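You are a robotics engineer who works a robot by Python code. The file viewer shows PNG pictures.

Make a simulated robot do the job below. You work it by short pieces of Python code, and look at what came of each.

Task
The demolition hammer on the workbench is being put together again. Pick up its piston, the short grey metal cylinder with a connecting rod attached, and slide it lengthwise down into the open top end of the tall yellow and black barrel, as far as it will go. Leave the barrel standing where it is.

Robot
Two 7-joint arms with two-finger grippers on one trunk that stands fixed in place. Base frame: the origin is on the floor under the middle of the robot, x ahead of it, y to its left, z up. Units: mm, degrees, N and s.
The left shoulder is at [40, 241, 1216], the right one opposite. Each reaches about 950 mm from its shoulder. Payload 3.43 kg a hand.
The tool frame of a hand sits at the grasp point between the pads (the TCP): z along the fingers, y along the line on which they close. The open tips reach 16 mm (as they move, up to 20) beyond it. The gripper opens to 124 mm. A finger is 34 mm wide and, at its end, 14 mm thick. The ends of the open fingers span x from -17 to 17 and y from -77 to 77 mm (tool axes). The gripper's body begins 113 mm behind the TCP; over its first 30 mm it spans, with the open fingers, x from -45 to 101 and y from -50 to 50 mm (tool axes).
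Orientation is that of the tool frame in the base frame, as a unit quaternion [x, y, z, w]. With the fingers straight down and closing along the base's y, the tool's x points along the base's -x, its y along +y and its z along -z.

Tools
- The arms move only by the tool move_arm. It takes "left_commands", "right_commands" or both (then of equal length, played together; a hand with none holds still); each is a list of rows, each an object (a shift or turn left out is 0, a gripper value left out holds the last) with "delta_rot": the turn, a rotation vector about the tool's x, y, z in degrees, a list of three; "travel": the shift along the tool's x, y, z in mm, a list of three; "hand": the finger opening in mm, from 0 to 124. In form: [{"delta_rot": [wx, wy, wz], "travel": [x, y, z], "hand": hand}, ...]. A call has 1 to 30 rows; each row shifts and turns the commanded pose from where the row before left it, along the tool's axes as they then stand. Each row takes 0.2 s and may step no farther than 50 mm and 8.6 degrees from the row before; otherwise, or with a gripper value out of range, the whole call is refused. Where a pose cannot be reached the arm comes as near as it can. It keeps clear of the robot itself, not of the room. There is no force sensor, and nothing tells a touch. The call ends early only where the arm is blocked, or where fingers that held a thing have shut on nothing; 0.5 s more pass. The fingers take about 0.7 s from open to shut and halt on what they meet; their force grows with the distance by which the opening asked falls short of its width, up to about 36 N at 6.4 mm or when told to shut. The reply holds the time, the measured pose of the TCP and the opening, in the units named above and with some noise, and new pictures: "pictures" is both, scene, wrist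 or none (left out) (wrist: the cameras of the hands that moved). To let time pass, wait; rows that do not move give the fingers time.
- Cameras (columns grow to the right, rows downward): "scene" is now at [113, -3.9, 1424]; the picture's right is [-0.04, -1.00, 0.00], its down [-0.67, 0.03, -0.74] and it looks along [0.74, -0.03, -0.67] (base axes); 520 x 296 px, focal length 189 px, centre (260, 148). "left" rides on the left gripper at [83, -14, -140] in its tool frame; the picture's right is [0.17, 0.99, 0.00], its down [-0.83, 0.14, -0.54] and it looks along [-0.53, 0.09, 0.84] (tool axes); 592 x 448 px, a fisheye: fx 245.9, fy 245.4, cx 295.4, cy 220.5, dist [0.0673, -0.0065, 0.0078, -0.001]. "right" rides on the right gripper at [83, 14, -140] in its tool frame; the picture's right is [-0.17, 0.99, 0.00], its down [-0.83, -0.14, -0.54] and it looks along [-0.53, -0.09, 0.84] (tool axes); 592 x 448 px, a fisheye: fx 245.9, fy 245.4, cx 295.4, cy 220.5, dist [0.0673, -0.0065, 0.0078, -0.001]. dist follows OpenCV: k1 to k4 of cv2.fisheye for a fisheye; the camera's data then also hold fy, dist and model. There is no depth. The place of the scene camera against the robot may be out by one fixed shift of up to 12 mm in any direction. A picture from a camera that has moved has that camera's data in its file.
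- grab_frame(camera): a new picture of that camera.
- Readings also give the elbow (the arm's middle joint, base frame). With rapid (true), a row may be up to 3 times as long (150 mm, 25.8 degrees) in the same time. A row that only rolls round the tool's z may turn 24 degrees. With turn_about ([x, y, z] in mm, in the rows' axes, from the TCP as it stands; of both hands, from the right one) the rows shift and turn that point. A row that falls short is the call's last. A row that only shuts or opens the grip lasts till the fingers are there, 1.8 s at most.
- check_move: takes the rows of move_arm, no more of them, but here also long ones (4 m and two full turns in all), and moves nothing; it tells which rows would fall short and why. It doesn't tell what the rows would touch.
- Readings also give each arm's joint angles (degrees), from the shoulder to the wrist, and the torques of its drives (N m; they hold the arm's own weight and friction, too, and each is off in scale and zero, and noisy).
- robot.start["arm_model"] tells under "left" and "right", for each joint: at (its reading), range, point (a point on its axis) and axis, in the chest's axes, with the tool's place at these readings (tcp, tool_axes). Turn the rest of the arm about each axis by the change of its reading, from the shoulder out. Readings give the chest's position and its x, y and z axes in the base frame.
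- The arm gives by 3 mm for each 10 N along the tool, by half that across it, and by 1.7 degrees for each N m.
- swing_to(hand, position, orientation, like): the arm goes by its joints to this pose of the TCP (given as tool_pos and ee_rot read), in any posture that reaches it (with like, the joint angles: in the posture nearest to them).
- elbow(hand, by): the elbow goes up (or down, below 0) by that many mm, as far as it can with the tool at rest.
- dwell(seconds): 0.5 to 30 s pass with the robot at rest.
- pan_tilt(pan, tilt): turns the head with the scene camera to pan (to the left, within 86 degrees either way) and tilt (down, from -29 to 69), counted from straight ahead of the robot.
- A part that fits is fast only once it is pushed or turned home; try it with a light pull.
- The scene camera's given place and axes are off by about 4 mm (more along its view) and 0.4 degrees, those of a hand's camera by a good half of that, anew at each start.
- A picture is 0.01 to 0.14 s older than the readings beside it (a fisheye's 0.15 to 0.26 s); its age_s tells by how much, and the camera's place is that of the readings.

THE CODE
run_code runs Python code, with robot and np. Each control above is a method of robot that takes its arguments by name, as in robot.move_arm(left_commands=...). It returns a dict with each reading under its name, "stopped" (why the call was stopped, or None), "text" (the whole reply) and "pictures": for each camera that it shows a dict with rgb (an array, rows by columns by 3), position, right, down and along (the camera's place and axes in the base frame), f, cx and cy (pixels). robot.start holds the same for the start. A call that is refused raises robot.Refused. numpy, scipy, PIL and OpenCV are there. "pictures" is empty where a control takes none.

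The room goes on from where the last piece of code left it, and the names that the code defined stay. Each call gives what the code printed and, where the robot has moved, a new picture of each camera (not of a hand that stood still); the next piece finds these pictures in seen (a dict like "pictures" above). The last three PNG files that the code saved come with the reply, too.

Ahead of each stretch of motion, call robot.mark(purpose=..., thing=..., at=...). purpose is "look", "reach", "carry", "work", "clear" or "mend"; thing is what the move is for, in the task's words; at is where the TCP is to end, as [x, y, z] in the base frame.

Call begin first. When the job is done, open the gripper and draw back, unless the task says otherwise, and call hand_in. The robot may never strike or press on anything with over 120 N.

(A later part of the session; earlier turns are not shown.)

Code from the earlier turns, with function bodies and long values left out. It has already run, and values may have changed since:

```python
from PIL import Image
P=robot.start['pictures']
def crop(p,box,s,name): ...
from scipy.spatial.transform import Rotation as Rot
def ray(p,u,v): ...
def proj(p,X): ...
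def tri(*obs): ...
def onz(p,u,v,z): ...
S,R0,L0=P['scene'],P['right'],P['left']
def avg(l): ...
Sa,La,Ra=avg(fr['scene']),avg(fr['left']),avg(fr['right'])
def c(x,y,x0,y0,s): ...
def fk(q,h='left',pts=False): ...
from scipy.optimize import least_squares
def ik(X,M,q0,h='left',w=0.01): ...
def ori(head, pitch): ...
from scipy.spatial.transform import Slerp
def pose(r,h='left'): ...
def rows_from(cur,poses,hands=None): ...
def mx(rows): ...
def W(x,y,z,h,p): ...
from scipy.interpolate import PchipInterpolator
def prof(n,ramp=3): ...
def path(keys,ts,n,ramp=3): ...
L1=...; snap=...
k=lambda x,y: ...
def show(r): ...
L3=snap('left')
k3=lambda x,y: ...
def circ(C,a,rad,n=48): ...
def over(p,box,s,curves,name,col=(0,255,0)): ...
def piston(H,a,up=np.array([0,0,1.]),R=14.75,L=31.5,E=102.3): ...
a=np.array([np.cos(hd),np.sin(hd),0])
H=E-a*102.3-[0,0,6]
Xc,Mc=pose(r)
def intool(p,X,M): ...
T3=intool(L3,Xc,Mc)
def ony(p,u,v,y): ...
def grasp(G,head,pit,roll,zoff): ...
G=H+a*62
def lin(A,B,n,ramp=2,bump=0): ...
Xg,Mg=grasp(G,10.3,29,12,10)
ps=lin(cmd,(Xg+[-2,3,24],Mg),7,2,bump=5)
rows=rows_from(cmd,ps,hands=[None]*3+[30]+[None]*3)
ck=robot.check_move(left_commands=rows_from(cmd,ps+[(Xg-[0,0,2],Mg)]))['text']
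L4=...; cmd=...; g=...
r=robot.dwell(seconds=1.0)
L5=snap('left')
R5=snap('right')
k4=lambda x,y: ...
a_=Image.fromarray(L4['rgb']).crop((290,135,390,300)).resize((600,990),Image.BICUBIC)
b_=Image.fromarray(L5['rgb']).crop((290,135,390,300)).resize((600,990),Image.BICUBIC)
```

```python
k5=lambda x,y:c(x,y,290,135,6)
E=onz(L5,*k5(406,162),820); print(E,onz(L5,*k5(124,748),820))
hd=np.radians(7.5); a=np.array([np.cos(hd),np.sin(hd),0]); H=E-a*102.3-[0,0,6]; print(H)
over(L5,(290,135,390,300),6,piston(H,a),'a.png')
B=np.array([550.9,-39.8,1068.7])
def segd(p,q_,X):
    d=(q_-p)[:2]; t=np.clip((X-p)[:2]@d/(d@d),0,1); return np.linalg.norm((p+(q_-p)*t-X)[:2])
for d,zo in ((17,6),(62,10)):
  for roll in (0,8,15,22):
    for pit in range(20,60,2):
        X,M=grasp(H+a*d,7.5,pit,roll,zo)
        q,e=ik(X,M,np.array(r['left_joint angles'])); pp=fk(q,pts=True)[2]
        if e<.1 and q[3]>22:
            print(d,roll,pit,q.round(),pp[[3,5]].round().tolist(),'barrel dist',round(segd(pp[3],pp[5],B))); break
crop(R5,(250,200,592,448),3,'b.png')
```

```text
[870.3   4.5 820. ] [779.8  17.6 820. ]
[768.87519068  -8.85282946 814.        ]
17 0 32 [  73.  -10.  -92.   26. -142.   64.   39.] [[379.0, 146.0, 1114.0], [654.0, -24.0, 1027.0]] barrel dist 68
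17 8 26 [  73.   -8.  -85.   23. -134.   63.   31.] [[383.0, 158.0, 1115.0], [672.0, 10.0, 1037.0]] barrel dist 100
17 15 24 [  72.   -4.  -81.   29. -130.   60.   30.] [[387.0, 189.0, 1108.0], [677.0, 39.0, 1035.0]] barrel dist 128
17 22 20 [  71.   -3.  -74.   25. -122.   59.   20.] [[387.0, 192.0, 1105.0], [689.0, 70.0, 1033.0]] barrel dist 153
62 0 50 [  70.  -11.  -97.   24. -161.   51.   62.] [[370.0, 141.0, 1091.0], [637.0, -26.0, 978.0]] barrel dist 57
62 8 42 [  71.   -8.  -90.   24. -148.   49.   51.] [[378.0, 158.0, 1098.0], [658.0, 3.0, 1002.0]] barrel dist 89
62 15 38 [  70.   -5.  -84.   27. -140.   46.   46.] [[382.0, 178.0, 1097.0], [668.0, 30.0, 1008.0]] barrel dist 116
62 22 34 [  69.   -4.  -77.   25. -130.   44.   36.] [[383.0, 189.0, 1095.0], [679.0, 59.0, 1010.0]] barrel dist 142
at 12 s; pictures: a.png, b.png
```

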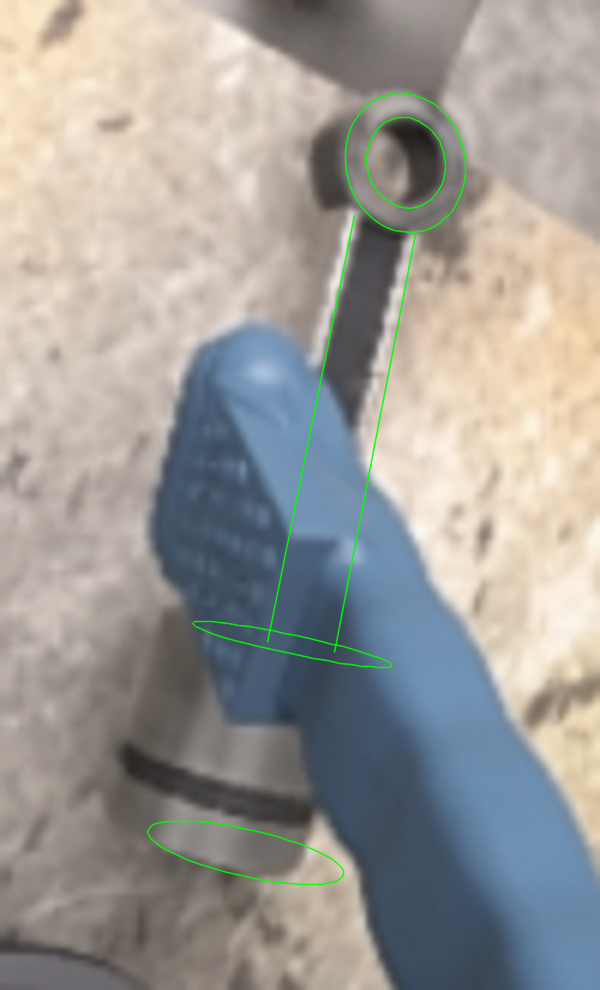

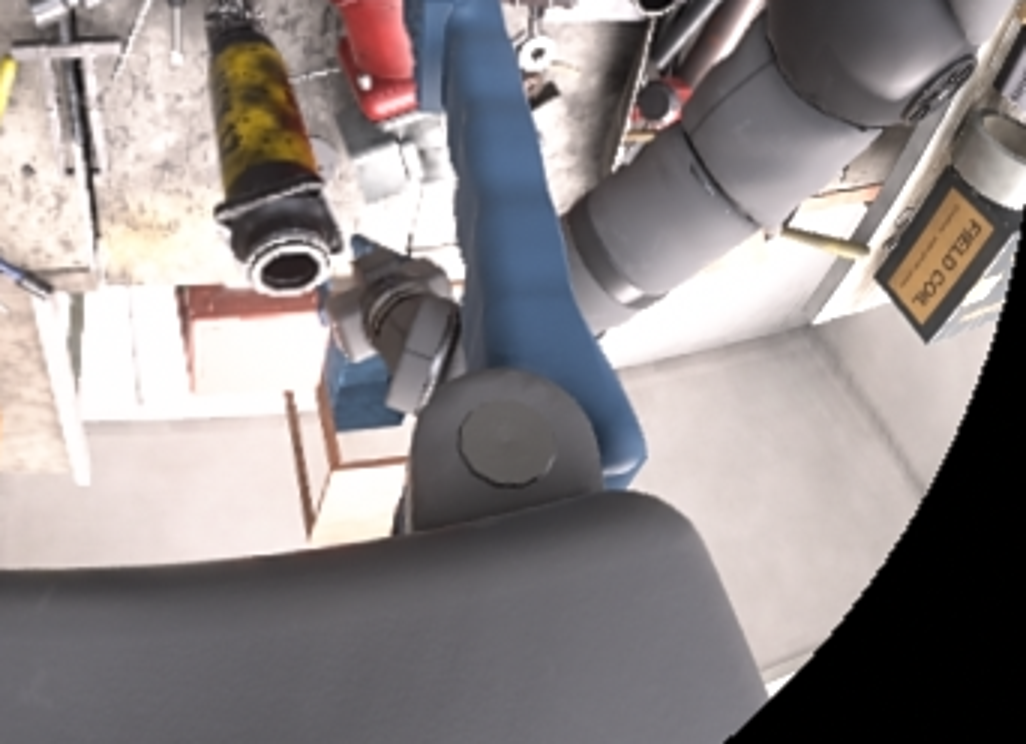

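```python
hd=np.radians(4.8); a=np.array([np.cos(hd),np.sin(hd),0]); H=E-a*102.3-[0,0,6]; print(H)
over(L5,(290,135,390,300),6,piston(H,a),'a.png')
boxp=np.array([[700.8,57.4,879]])+np.linspace(0,1.6,17)[:,None]*np.array([-11.7,38.6,2])
def bodyclear(X,M,pts):
    t=(pts-X)@M; d=np.maximum(np.maximum(np.array([-45,-50,-170])-t,t-np.array([101,50,-113])),0); return np.linalg.norm(d,axis=1).min()
for head in (4.8,0,-5):
  for roll in (8,12,16,20,24):
    for pit in range(28,50,1):
        X,M=grasp(H+a*64,head,pit,roll,10)
        q,e=ik(X,M,np.array(r['left_joint angles'])); pp=fk(q,pts=True)[2]
        if e<.1 and q[3]>19:
            print(head,roll,pit,q.round(),'barrel',round(segd(pp[3],pp[5],B)),'box',round(bodyclear(X,M,boxp)),robot.check_move(left_commands=rows_from(cmd,[(X+[0,0,26],M),(X-[0,0,2],M)]))['text'][:80]); break
```

```text
[768.3587805   -4.06024337 814.        ]
4.8 8 40 [  71.   -9.  -87.   21. -141.   47.   42.] barrel 99 box 8 every row is in reach
4.8 12 38 [  71.   -7.  -84.   22. -137.   46.   39.] barrel 114 box 7 every row is in reach
4.8 16 36 [  70.   -6.  -80.   22. -132.   45.   34.] barrel 128 box 9 every row is in reach
4.8 20 34 [  70.   -6.  -76.   20. -127.   44.   27.] barrel 142 box 12 every row is in reach
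4.8 24 33 [  69.   -4.  -73.   21. -123.   43.   24.] barrel 155 box 13 every row is in reach
0 8 39 [  71.   -7.  -85.   22. -137.   46.   33.] barrel 113 box 12 every row is in reach
0 12 37 [  71.   -7.  -81.   20. -132.   45.   27.] barrel 126 box 15 every row is in reach
0 16 36 [  70.   -5.  -78.   21. -128.   44.   24.] barrel 139 box 15 every row is in reach
0 20 35 [  70.   -5.  -74.   21. -124.   43.   20.] barrel 152 box 17 every row is in reach
0 24 35 [  68.   -2.  -71.   23. -121.   42.   18.] barrel 165 box 15 every row is in reach
-5 8 38 [  71.   -7.  -82.   21. -131.   45.   22.] barrel 125 box 19 every row is in reach
-5 12 37 [  70.   -6.  -78.   20. -127.   44.   17.] barrel 138 box 20 every row is in reach
-5 16 37 [  70.   -4.  -76.   22. -125.   43.   16.] barrel 151 box 18 every row is in reach
-5 20 36 [  69.   -4.  -71.   19. -120.   43.    9.] barrel 161 box 20 every row is in reach
-5 24 36 [  68.   -3.  -67.   20. -116.   42.    6.] barrel 172 box 19 every row is in reach
at 12 s; pictures: scene, a.png
```

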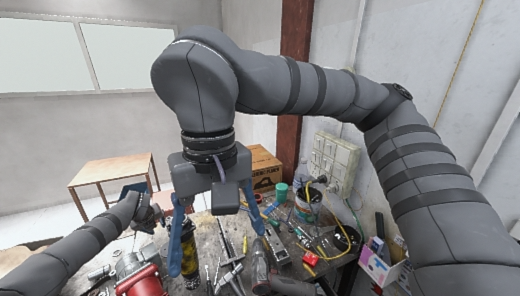

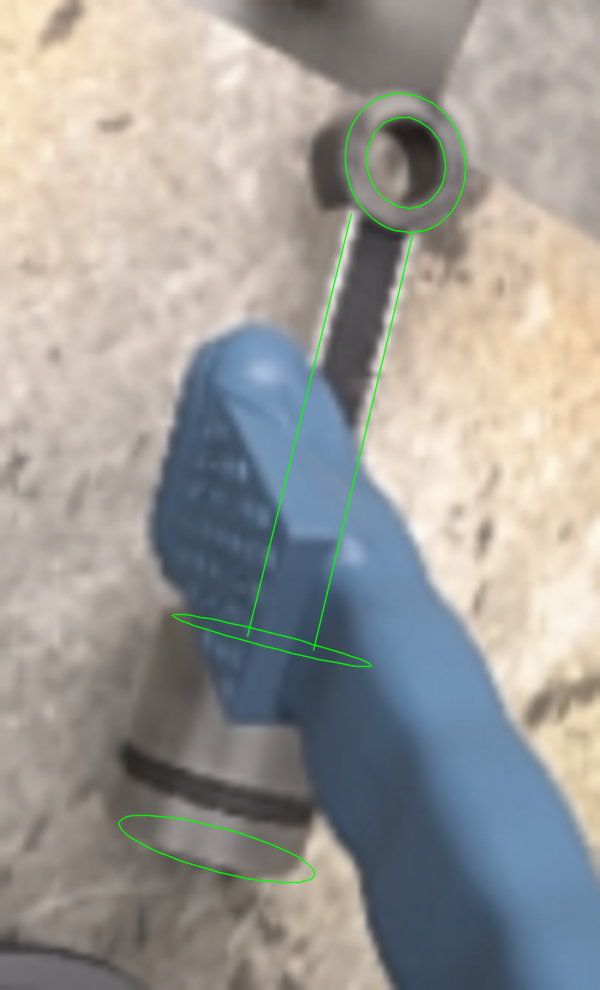

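```python
Xg,Mg=grasp(H+a*64,-3,37,14,9)
ps=lin(cmd,(Xg+[-1,3,27],Mg),7,2,bump=14)
ck=robot.check_move(left_commands=rows_from(cmd,ps+[(Xg-[0,0,2],Mg)]))['text'];print(ck,Xg,bodyclear(Xg,Mg,boxp))
if 'every' in ck:
    robot.mark(purpose="reach",thing="piston",at=Xg.round().tolist())
    r=robot.move_arm(left_commands=rows_from(cmd,ps)); cmd=ps[-1]; show(r)
    L6=snap('left')
    over(L6,(220,120,370,330),5,piston(H,a),'a.png')
```

```text
every row is in reach [826.81641644   3.31509137 820.9742136 ] 16.97702987944882
[826.3   6.8 849.3] err [0.5 0.5 1.3] [-0.1   0.07 -0.17] open 29.6 None [72.0, -0.2, -80.5, 31.9, -130.8, 48.3, 26.7] [18.87, -1.49, 4.96, 2.46, -0.07, -0.86, -0.1] [388.6, 209.0, 1105.4]
at 14 s; pictures: scene, left, a.png
```

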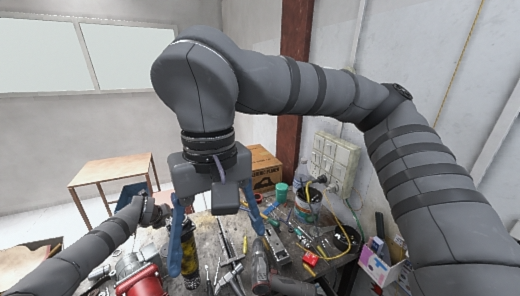

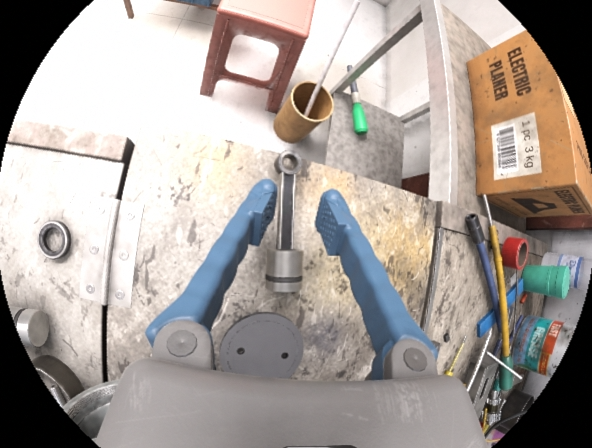

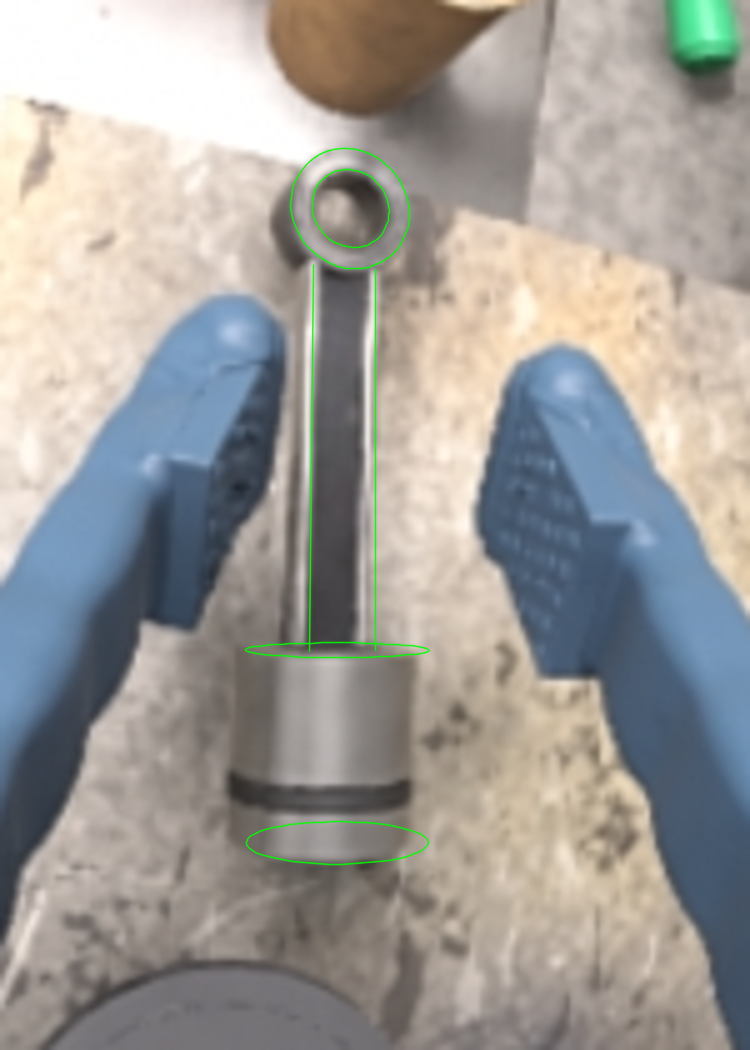

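```python
tgt=(Xg+[0,1.0,0.3],Mg)
ps=lin(cmd,tgt,5,2)+[tgt]*2
r=robot.move_arm(left_commands=rows_from(cmd,ps,hands=[None,None,22,None,None,None,0])); cmd=ps[-1]; show(r)
L7=snap('left'); crop(L7,(220,120,370,330),5,'a.png')
```

```text
[827.3   4.4 823.3] err [0.5 0.1 2. ] [ 0.12 -0.03 -0.08] open 12.7 None [70.4, -4.9, -78.5, 21.9, -127.5, 44.1, 20.9] [17.06, -2.63, 2.97, 3.04, 0.36, -0.22, -0.19] [382.8, 181.5, 1101.2]
at 17 s; pictures: scene, left, a.png
```

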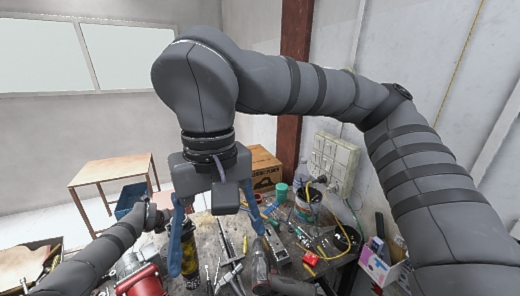

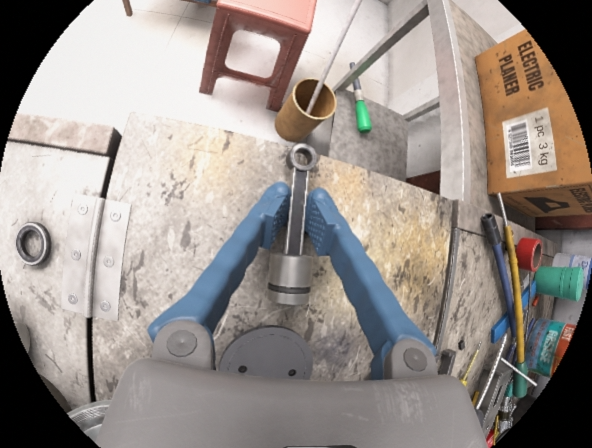

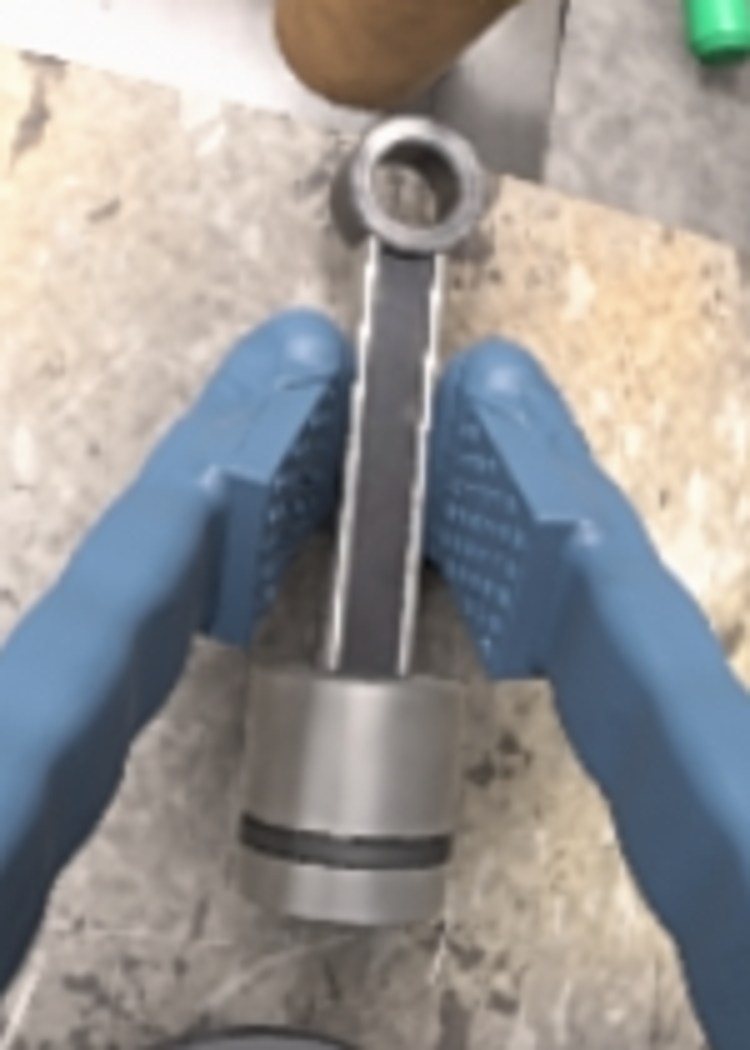

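```python
tgt=(cmd[0]+[-12,12,40],Mg)
robot.mark(purpose="carry",thing="piston",at=tgt[0].round().tolist())
ps=lin(cmd,tgt,6,3)
r=robot.move_arm(left_commands=rows_from(cmd,ps)); cmd=ps[-1]; show(r)
L8=snap('left',6); crop(L8,(245,130,345,330),5,'a.png')
```

```text
[815.9  17.2 863. ] err [1.1 0.9 1.7] [ 0.09 -0.13  0.04] open 12.7 None [72.9, 5.7, -82.7, 43.1, -134.4, 51.6, 32.9] [19.82, -0.14, 6.36, 2.46, -0.02, -0.78, -0.23] [391.2, 245.1, 1109.7]
at 18 s; pictures: scene, left, a.png
```

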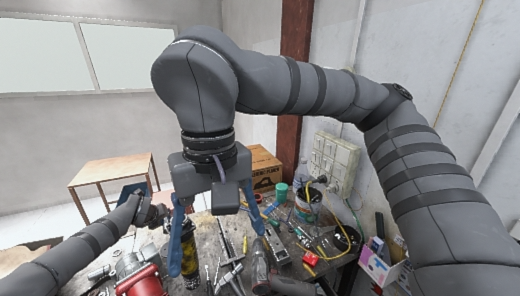

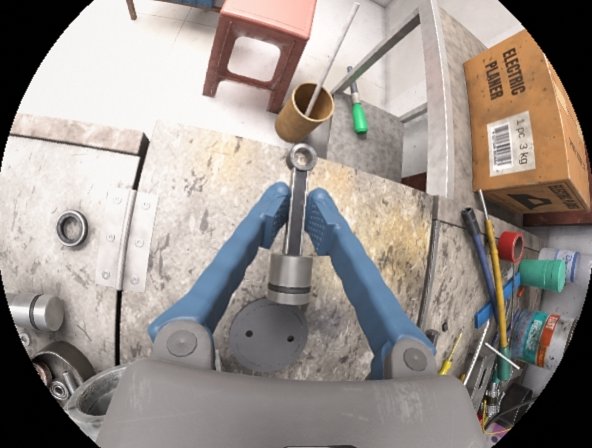

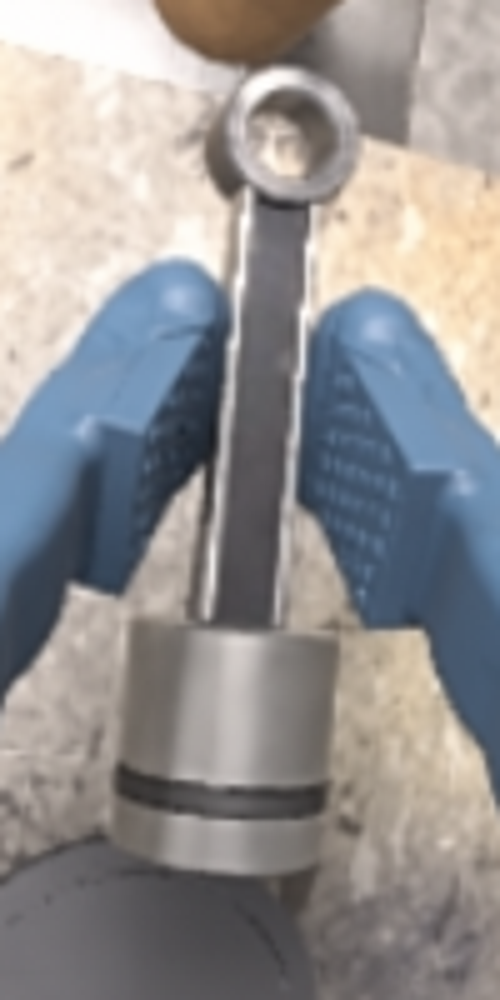

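```python
print('shelf box',tri((L0,465,345),(S,72,112)),'tape',tri((L0,484,303),(S,45,133)))
def camtool(h):
    s=-1 if h=='left' else 1
    p=dict(P[h]); X,M=pose(robot.start,h); q=intool(p,X,M); q['position']=np.array([83,14.*s,-140]); return q
CL,CR=camtool('left'),camtool('right')
print([CL[n].round(4) for n in ('right','down','along')],[CR[n].round(4) for n in ('right','down','along')])
def toolpose(p,C):
    A=np.stack([p[n] for n in ('right','down','along')],1); Bm=np.stack([C[n] for n in ('right','down','along')],1)
    M=Rot.from_matrix(A@Bm.T).as_matrix(); return p['position']-M@C['position'],M
X7,M7=toolpose(L7,CL); print(X7)
k8=lambda x,y:c(x,y,245,130,5)
E7=onz(L7,*k8(291,135),821); gl,gr=onz(L7,*k8(114,778),814),onz(L7,*k8(331,798),814)
print(E7,gl,gr,np.linalg.norm(gl-gr))
a7=E7-(gl+gr)/2; a7[2]=0; print(np.linalg.norm(a7)); a7/=np.linalg.norm(a7); H7=E7-[0,0,7]-a7*102.3
aT,HT,nT=M7.T@a7,M7.T@(H7-X7),M7.T@np.array([0,0,1.]); print(aT,HT,nT,HT+64*aT)
q_=dict(CL); q_['rgb']=L8['rgb']
def piston2(H,a,n,R=14.75,L=31.5,E=102.3,T=7):
    s=np.cross(n,a)
    return [circ(H,a,R),circ(H+a*L,a,R),circ(H+a*E+n*T,n,10),circ(H+a*E+n*T,n,6.5),circ(H+a*E-n*T,n,10)]+[np.array([H+a*L+i*s*5.8+j*n*3.5,H+a*(E-9)+i*s*5.5+j*n*3.5]) for i in (1,-1) for j in (1,-1)]
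over(q_,(245,130,345,330),5,piston2(HT,aT,nT),'a.png')
def rightfor(Hw,aw,nw,d):
    z=-aw; y=nw if nw[1]>0 else -nw; return Hw+aw*d,np.stack([np.cross(y,z),y,z],1)
curR=pose(r,'right')
for psi,pit in ((-70,90),(-80,95),(-90,100)):
    XL,ML=W(545,80,1160,psi,pit)
    keys=[W(775,75,960,-15,40),W(670,110,1100,-50,62),(XL,ML)]
    print(psi,robot.check_move(left_commands=rows_from(cmd,keys))['text'])
    q=np.array(r['left_joint angles'])
    for X,M in keys: q,e=ik(X,M,q); print(q.round(),round(e,1),fk(q,pts=True)[2][[3,5]].round().tolist())
    XR,MR=rightfor(XL+ML@HT,ML@aT,ML@nT,108); print(XR.round(),MR.round(2).T.tolist())
    print(robot.check_move(right_commands=rows_from(curR,[(XR-MR[:,2]*50,MR),(XR,MR),(np.array([550,-40,1200.]),curR[1]),(np.array([550,-40,1090.]),curR[1])]))['text'])
    q,e=ik(XR,MR,np.array(r['right_joint angles']),'right'); print(q.round(),e,fk(q,'right',True)[2][[3,5]].round().tolist())
```

```text
shelf box (array([ 627.3,  528.7, 1138.9]), [15.6, 15.6]) tape (array([ 667.8,  723.9, 1012.3]), [4.1, 4.1])
[array([1.645e-01, 9.864e-01, 8.000e-04]), array([-0.8296,  0.1388, -0.5408]), array([-0.5335,  0.0883,  0.8412])] [array([-0.1656,  0.9862,  0.0036]), array([-0.832 , -0.1378, -0.5374]), array([-0.5295, -0.092 ,  0.8432])]
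[826.82207217   4.25793496 823.32625047]
[867.3   1.9 821. ] [776.4  17.2 814. ] [773.9 -15.3 814. ] 32.59601202601324
92.15489677711106
[ 0.80468831 -0.05973931  0.5906843 ] [-55.4995139    4.13473332 -28.68150433] [ 0.58585689  0.24106112 -0.77373203] [-3.99946223  0.31141745  9.1222909 ]
-70 every row is in reach
[  84.   22.  -90.   73. -140.   64.   28.] 0.0 [[388.0, 352.0, 1176.0], [623.0, 116.0, 1148.0]]
[  77.   50.  -72.  101. -107.   43.  -12.] 0.0 [[292.0, 505.0, 1167.0], [531.0, 276.0, 1215.0]]
[ 40.  50. -35. 115. -73.  39. -55.] 0.0 [[221.0, 511.0, 1042.0], [461.0, 310.0, 1160.0]]
[ 559.   48. 1191.] [[-0.83, -0.55, -0.1], [-0.49, 0.64, 0.59], [-0.26, 0.53, -0.8]]
right hand would fall short: row 1, 2, 3 (row 1: joint 7 at its end (1 is at the shoulder); short by 91.0 mm and 16.0 degrees; another posture of the arm reaches the last pose)
[  99.   22.  -76.   81.  -90.   95. -171.] 45.77192841898967 [[385.0, -350.0, 1279.0], [567.0, -90.0, 1385.0]]
-80 every row is in reach
[  84.   22.  -90.   73. -140.   64.   28.] 0.0 [[388.0, 352.0, 1176.0], [623.0, 116.0, 1148.0]]
[  77.   50.  -72.  101. -107.   43.  -12.] 0.0 [[292.0, 505.0, 1167.0], [531.0, 276.0, 1215.0]]
[ 38.  41. -28. 105. -67.  56. -74.] 0.0 [[236.0, 473.0, 1007.0], [503.0, 320.0, 1139.0]]
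[ 553.   49. 1194.] [[-0.91, -0.4, -0.08], [-0.38, 0.77, 0.52], [-0.15, 0.5, -0.85]]
right hand would fall short: row 1, 2, 3 (row 1: joint 7 at its end (1 is at the shoulder); short by 42.0 mm and 6.0 degrees; another posture of the arm reaches the last pose)
[ 103.   20.  -81.   77.  -90.   98. -171.] 14.000974753177267 [[384.0, -334.0, 1303.0], [572.0, -76.0, 1401.0]]
-90 every row is in reach
[  84.   22.  -90.   73. -140.   64.   28.] 0.0 [[388.0, 352.0, 1176.0], [623.0, 116.0, 1148.0]]
[  77.   50.  -72.  101. -107.   43.  -12.] 0.0 [[292.0, 505.0, 1167.0], [531.0, 276.0, 1215.0]]
[ 40.  36. -27.  95. -62.  72. -88.] 0.0 [[258.0, 444.0, 999.0], [545.0, 321.0, 1117.0]]
[ 547.   51. 1197.] [[-0.97, -0.24, -0.05], [-0.24, 0.86, 0.44], [-0.06, 0.44, -0.9]]
every row is in reach
[ 104.   17.  -79.   76.  -97.  104. -164.] 0.0033168389657804356 [[386.0, -321.0, 1311.0], [562.0, -57.0, 1416.0]]
at 18 s; pictures: scene, a.png
```

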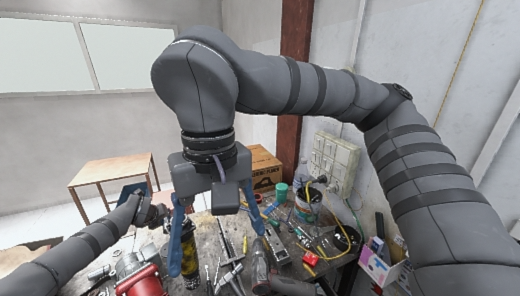

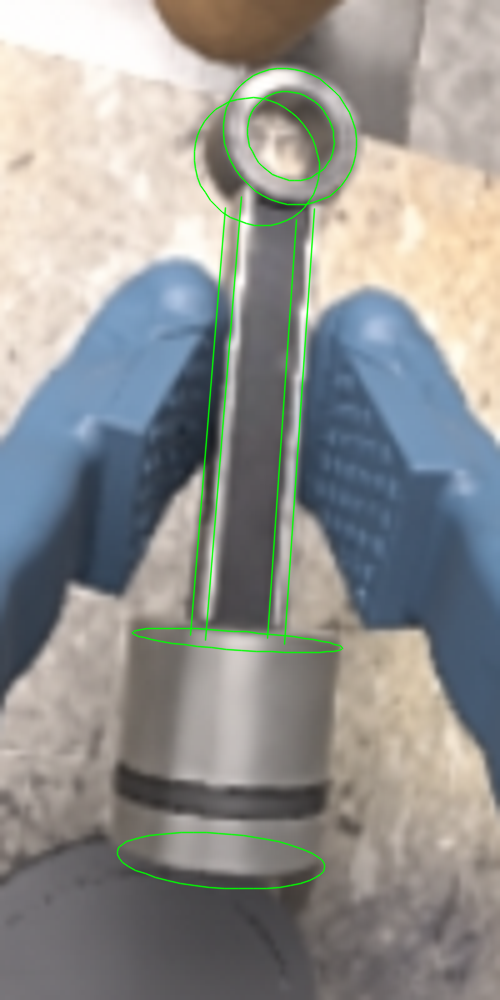

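```python
nT=Rot.from_rotvec(aT*np.radians(-5.5)).apply(M7.T@np.array([0,0,1.])); print(nT)
f=PchipInterpolator([0,.28,.62,1],np.array([[*cmd[0],-3,37,14],[775,75,965,-20,42,6],[670,110,1105,-58,66,0],[530,75,1160,-95,100,0]]))
ps=[]
for s in prof(24,3):
    v=f(s); ps.append(grasp(v[:3],v[3],v[4],v[5],0))
XL,ML=ps[-1]
XR,MR=rightfor(XL+ML@HT,ML@aT,ML@nT,108+55); print(XR)
pr=[curR]*11+lin(curR,(XR,MR),13,3)
rl=rows_from(cmd,ps); rr=rows_from(curR,pr,hands=[None]*11+[110,95,80,65,50]+[None]*8); print(mx(rl),mx(rr))
ck=robot.check_move(left_commands=rl,right_commands=rr)['text'];print(ck)
if 'every' in ck:
    robot.mark(purpose="carry",thing="piston",at=XL.round().tolist())
    r=robot.move_arm(left_commands=rl,right_commands=rr); cmd=ps[-1]; cmdR=pr[-1]; show(r)
    def showR(r):
        X,M=pose(r,'right'); print('R',X,'err',(X-cmdR[0]).round(1),np.degrees(Rot.from_matrix(M@cmdR[1].T).as_rotvec()).round(2),'open',r['right_opening'],r['stopped'],r['right_joint angles'],r['right_joint torques'])
    showR(r)
    L9,R9,S9=snap('left',6),snap('right',6),snap('scene',6)
    crop(L9,(200,120,400,400),4,'a.png'); crop(R9,(200,120,400,340),4.5,'b.png')
```

```text
[ 0.59237709  0.14710845 -0.79211646]
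[ 530.92437352   21.2810122  1246.25378686]
(np.float64(26.633635125532525), np.float64(6.74550798680129)) (np.float64(21.865838675888927), np.float64(2.392680714178137))
every row is in reach
[ 530.2   74.  1161.6] err [ 0.2 -1.   1.6] [ 0.06 -0.15  0.01] open 12.7 None [48.0, 42.6, -42.5, 93.5, -46.5, 70.0, -97.0] [14.16, 7.47, 8.71, 4.84, 1.35, 0.36, -0.26] [263.8, 476.9, 1043.1]
R [ 533.    21.6 1247. ] err [2.1 0.3 0.7] [-0.13  0.06  0.1 ] open 49.7 None [109.3, 21.4, -78.3, 79.4, -95.8, 106.7, -153.3] [22.41, -0.48, 8.48, -1.64, 0.44, -0.26, 0.06]
at 24 s; pictures: scene, right, left, a.png, b.png
```

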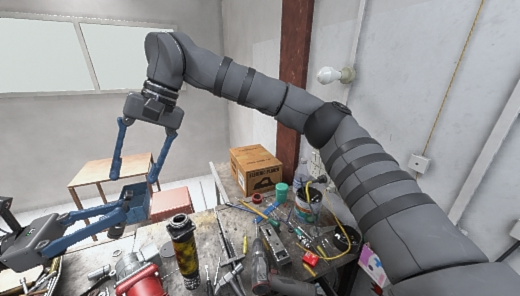

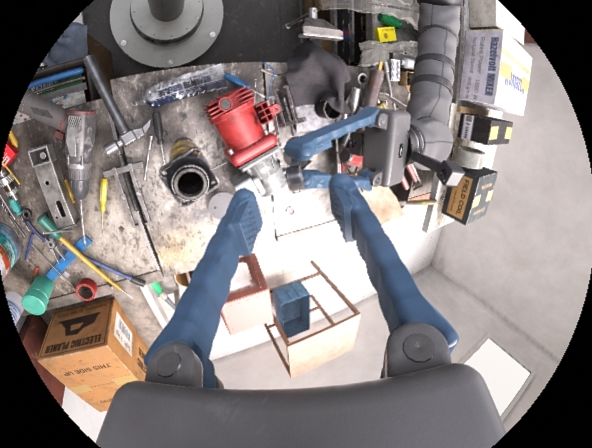

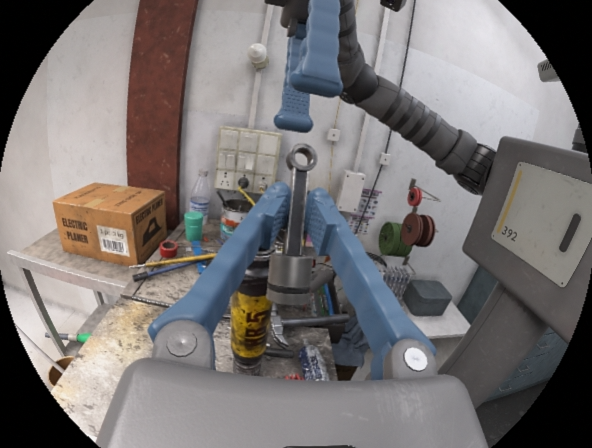

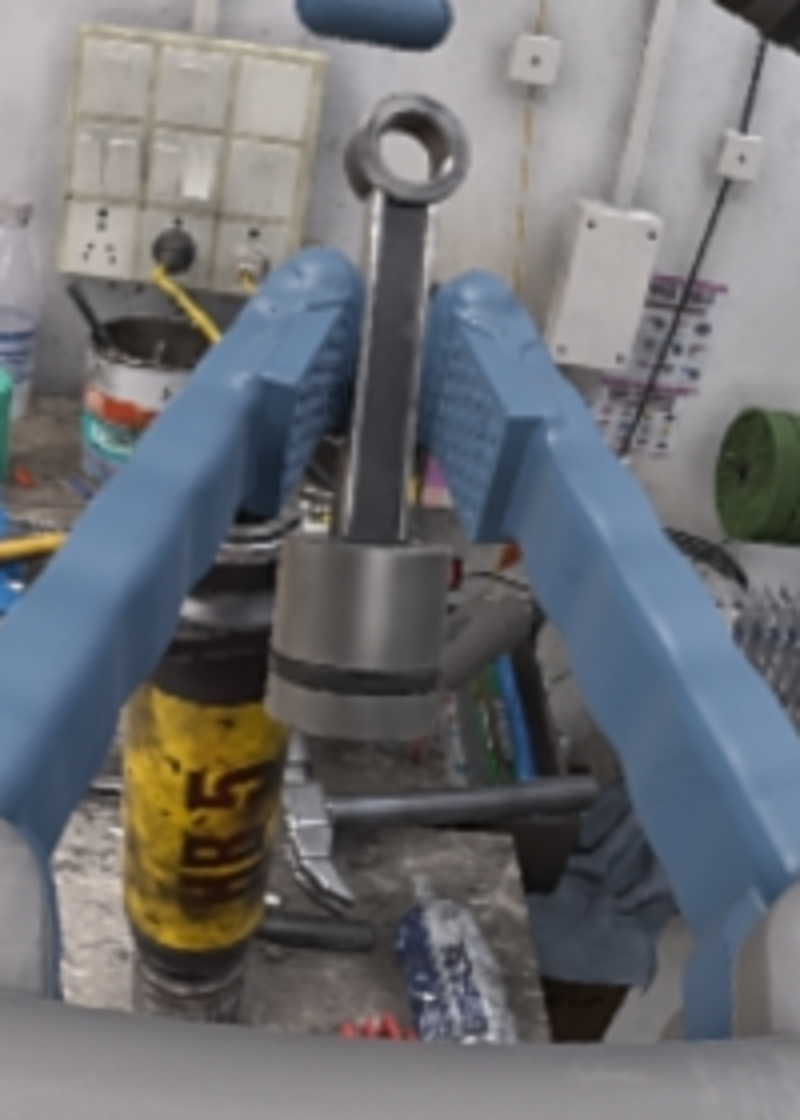

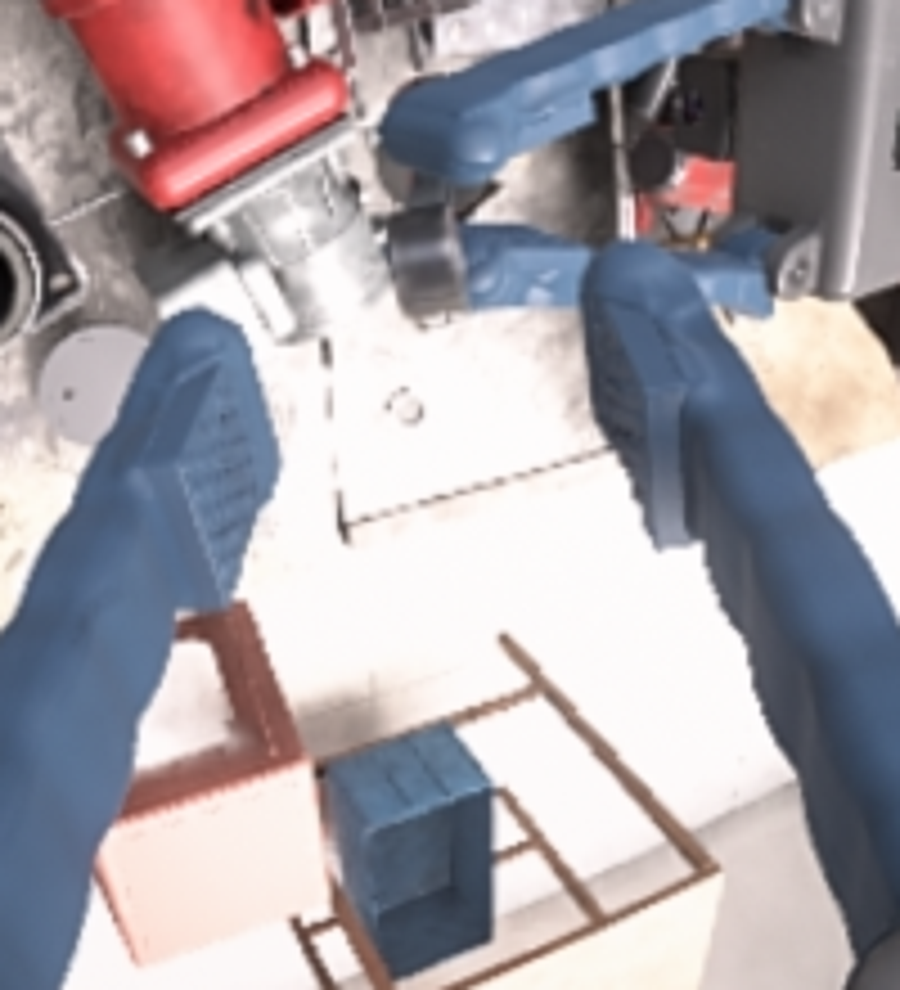

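```python
X9,M9=toolpose(L9,CL); Hw,aw,nw=X9+M9@HT,M9@aT,M9@nT
over(R9,(265,130,335,205),12,piston2(Hw,aw,nw),'a.png')
over(S9,(90,180,160,255),12,piston2(Hw,aw,nw),'b.png')
over(R9,(155,135,225,215),12,[circ(B,[0,0,1],16),circ(B,[0,0,1],22)],'c.png')
Xr,Mr=toolpose(R9,CR); print(X9,Xr,Mr.T@(Hw+aw*102.3-Xr))
```

```text
[ 529.00274143   74.0153406  1160.53179187] [ 532.41817687   20.75518599 1244.83052268] [ 2.73346355  0.7803355  58.75623709]
at 24 s; pictures: a.png, b.png, c.png
```

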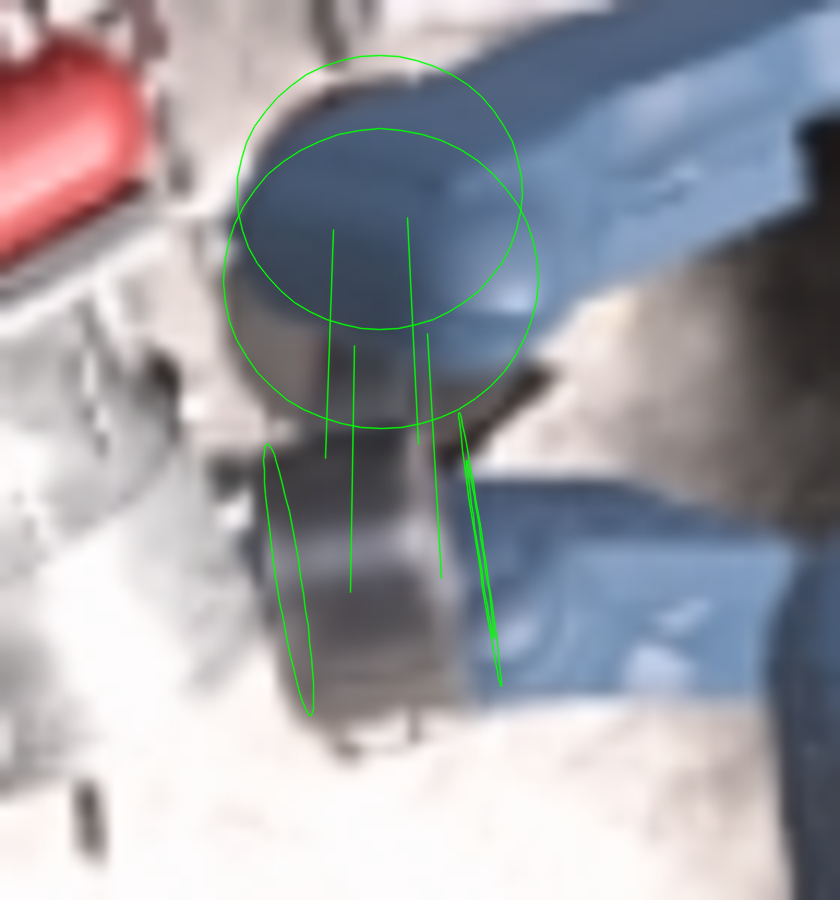

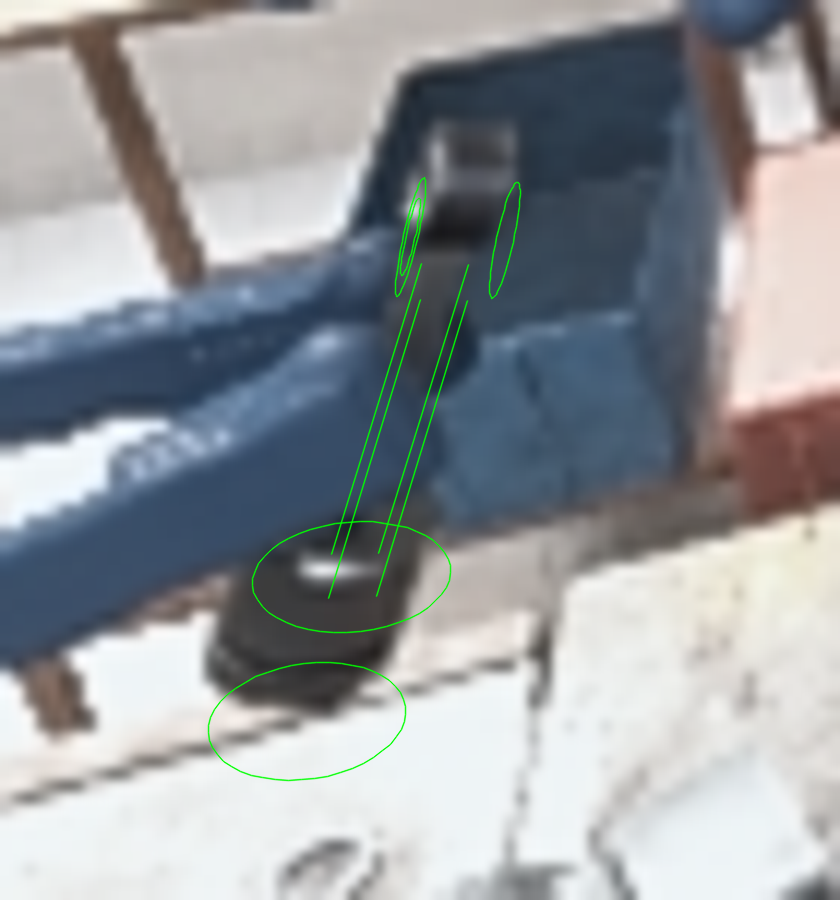

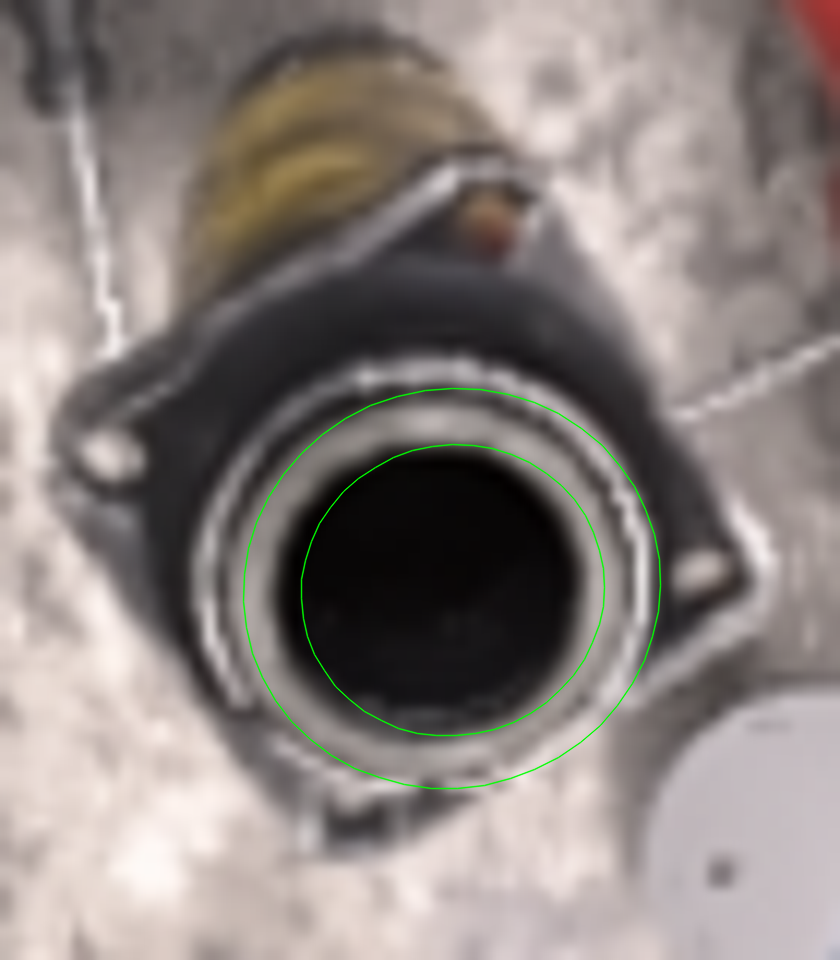

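```python
tgt=(cmdR[0]+cmdR[1]@np.array([2,0,51.5]),cmdR[1])
pr=lin(cmdR,tgt,6,2)+[tgt]*2
robot.mark(purpose="reach",thing="piston",at=tgt[0].round().tolist())
r=robot.move_arm(right_commands=rows_from(cmdR,pr,hands=[None,40,30,None,None,None,None,0])); cmdR=tgt; showR(r); show(r)
L10,R10=snap('left',6),snap('right',6)
crop(L10,(220,80,380,330),4,'a.png'); crop(R10,(230,120,370,280),6,'b.png')
```

```text
R [ 528.9   43.8 1198.9] err [ 1.1 -0.3 -1.2] [-0.12 -0.19  0.16] open 12.0 None [104.7, 20.7, -78.5, 83.9, -97.4, 100.9, -147.8] [23.21, -0.55, 8.71, -1.22, 0.29, -0.19, 0.08]
[ 530.3   74.1 1161.6] err [ 0.3 -0.9  1.6] [ 0.   -0.11 -0.17] open 12.7 None [48.0, 42.6, -42.5, 93.5, -46.6, 70.1, -96.9] [13.84, 7.27, 8.72, 4.39, 1.49, 0.24, -0.17] [265.7, 471.4, 1042.0]
at 26 s; pictures: scene, right, a.png, b.png
```

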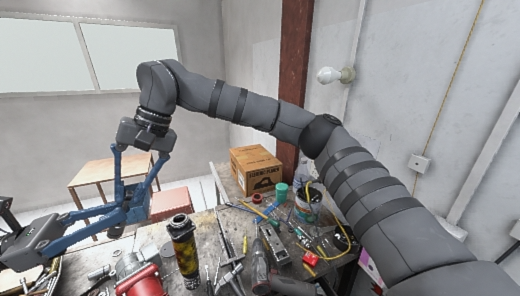

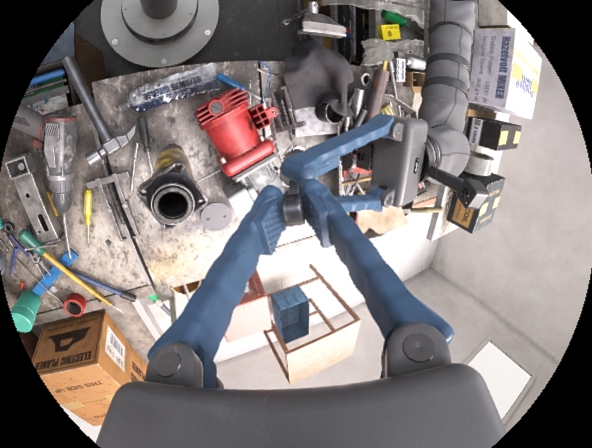

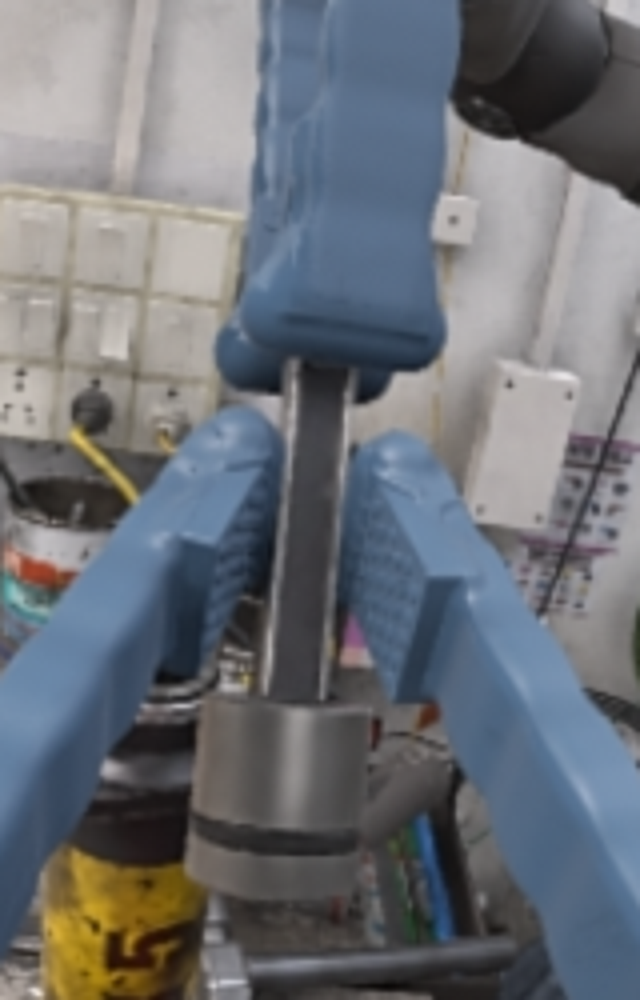

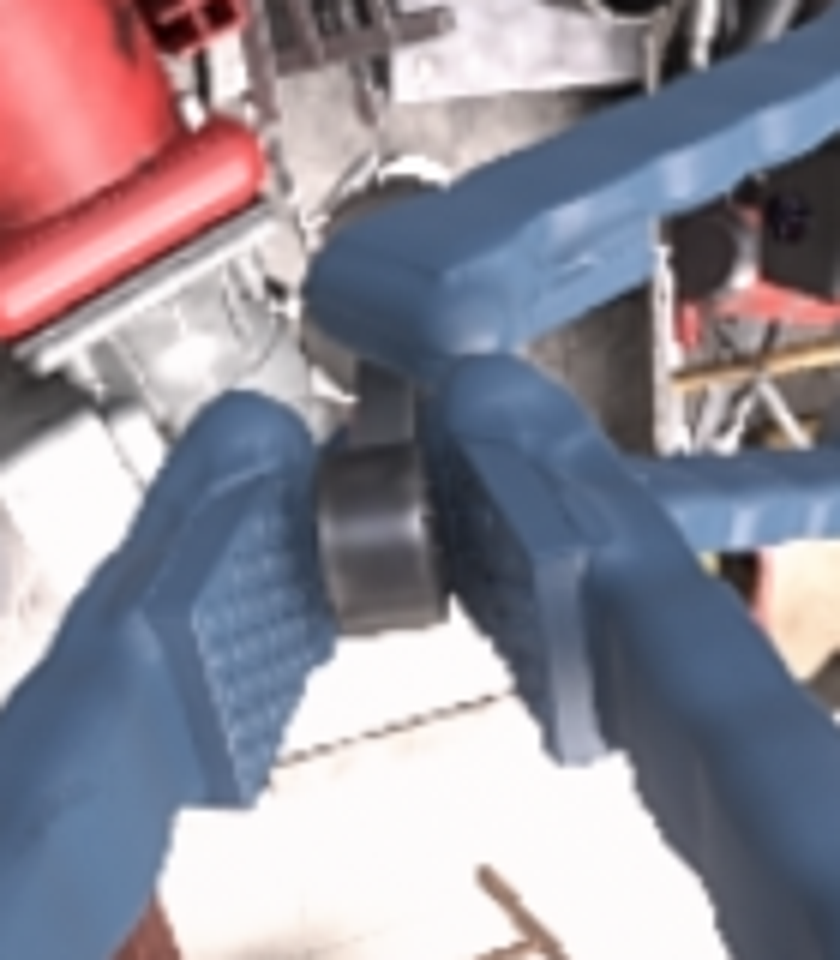

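```python
from scipy.ndimage import map_coordinates, gaussian_filter1d
def gray(p): return p['rgb'].astype(float).mean(2)
def samp(p,X,g=None):
    uv=proj(p,X); return map_coordinates(gray(p) if g is None else g,[uv[:,1],uv[:,0]],order=3)
def borefit(p,C,angs=np.arange(0,360,10)):
    C=np.array(C,float); g=gray(p)
    for it in range(3):
        pts=[]
        for t in np.radians(angs):
            rr=np.arange(11,21,.1); d=np.array([np.cos(t),np.sin(t),0]); v=samp(p,C+rr[:,None]*d,g)
            pts.append((C+d*rr[np.argmax(gaussian_filter1d(v,3,order=1))])[:2])
        pts=np.array(pts)
        s=least_squares(lambda x:np.linalg.norm(pts-x[:2],axis=1)-x[2],[*C[:2],16],loss='soft_l1',f_scale=.3); C[:2]=s.x[:2]
    return C,s.x[2]
obs=[]
for p in (Ra,R5,R9,R10):
    C,rad=borefit(p,[551,-41,1069]); print(C.round(1),round(rad,2)); obs.append((p,*proj(p,C)[0]))
Bt,_=tri(*obs); print(Bt,_)
zc=cmdR[1][:,2]; ax=np.cross(zc,[0,0,-1.]); MV=Rot.from_rotvec(ax/np.linalg.norm(ax)*np.arcsin(np.linalg.norm(ax))).as_matrix()@cmdR[1]
tgt=(np.array([Bt[0],Bt[1],max(Bt[2],1069)+109+18]),MV)
tl=W(540,85,1128,-93,97)
pr=lin(cmdR,tgt,11,3); pl=lin(cmd,tl,8,3)+[tl]*3
ck=robot.check_move(left_commands=rows_from(cmd,pl),right_commands=rows_from(cmdR,pr))['text'];print(ck)
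if 'every' in ck and np.linalg.norm(Bt-B)<8:
    robot.mark(purpose="clear",thing="piston",at=tl[0].tolist())
    r=robot.move_arm(left_commands=[{'hand':84}])
    robot.mark(purpose="carry",thing="piston",at=tgt[0].round().tolist())
    r=robot.move_arm(left_commands=rows_from(cmd,pl),right_commands=rows_from(cmdR,pr)); cmd=tl; cmdR=tgt; show(r); showR(r)
    L11,R11,S11=snap('left',8),snap('right',8),snap('scene',8)
    crop(L11,(220,90,370,290),5,'a.png'); crop(R11,(245,110,335,230),8,'b.png'); crop(S11,(145,160,215,245),11,'c.png')
```

```text
[ 556.   -39.6 1069. ] 16.05
[ 556.   -39.6 1069. ] 16.04
[ 550.3  -42.3 1069. ] 16.48
[ 551.1  -39.8 1069. ] 18.71
[ 548.6  -40.6 1075.2] [0.1, 0.1, 1.6, 1.5]
every row is in reach
[ 539.6   84.2 1128.9] err [-0.4 -0.8  0.9] [-0.18 -0.35  0.09] open 83.5 None [47.7, 44.1, -44.8, 91.6, -47.4, 70.4, -99.9] [14.0, 8.35, 9.17, 4.39, 1.2, 0.25, -0.23] [261.9, 479.2, 1043.9]
R [ 550.1  -40.7 1200.8] err [ 1.5 -0.1 -1.4] [-0.13  0.34 -0.03] open 12.0 None [119.3, 15.2, -98.3, 74.2, -103.9, 120.9, -166.9] [23.64, -0.3, 7.5, -3.49, 0.13, 0.1, 0.03]
at 30 s; pictures: scene, right, left, a.png, b.png, c.png
```

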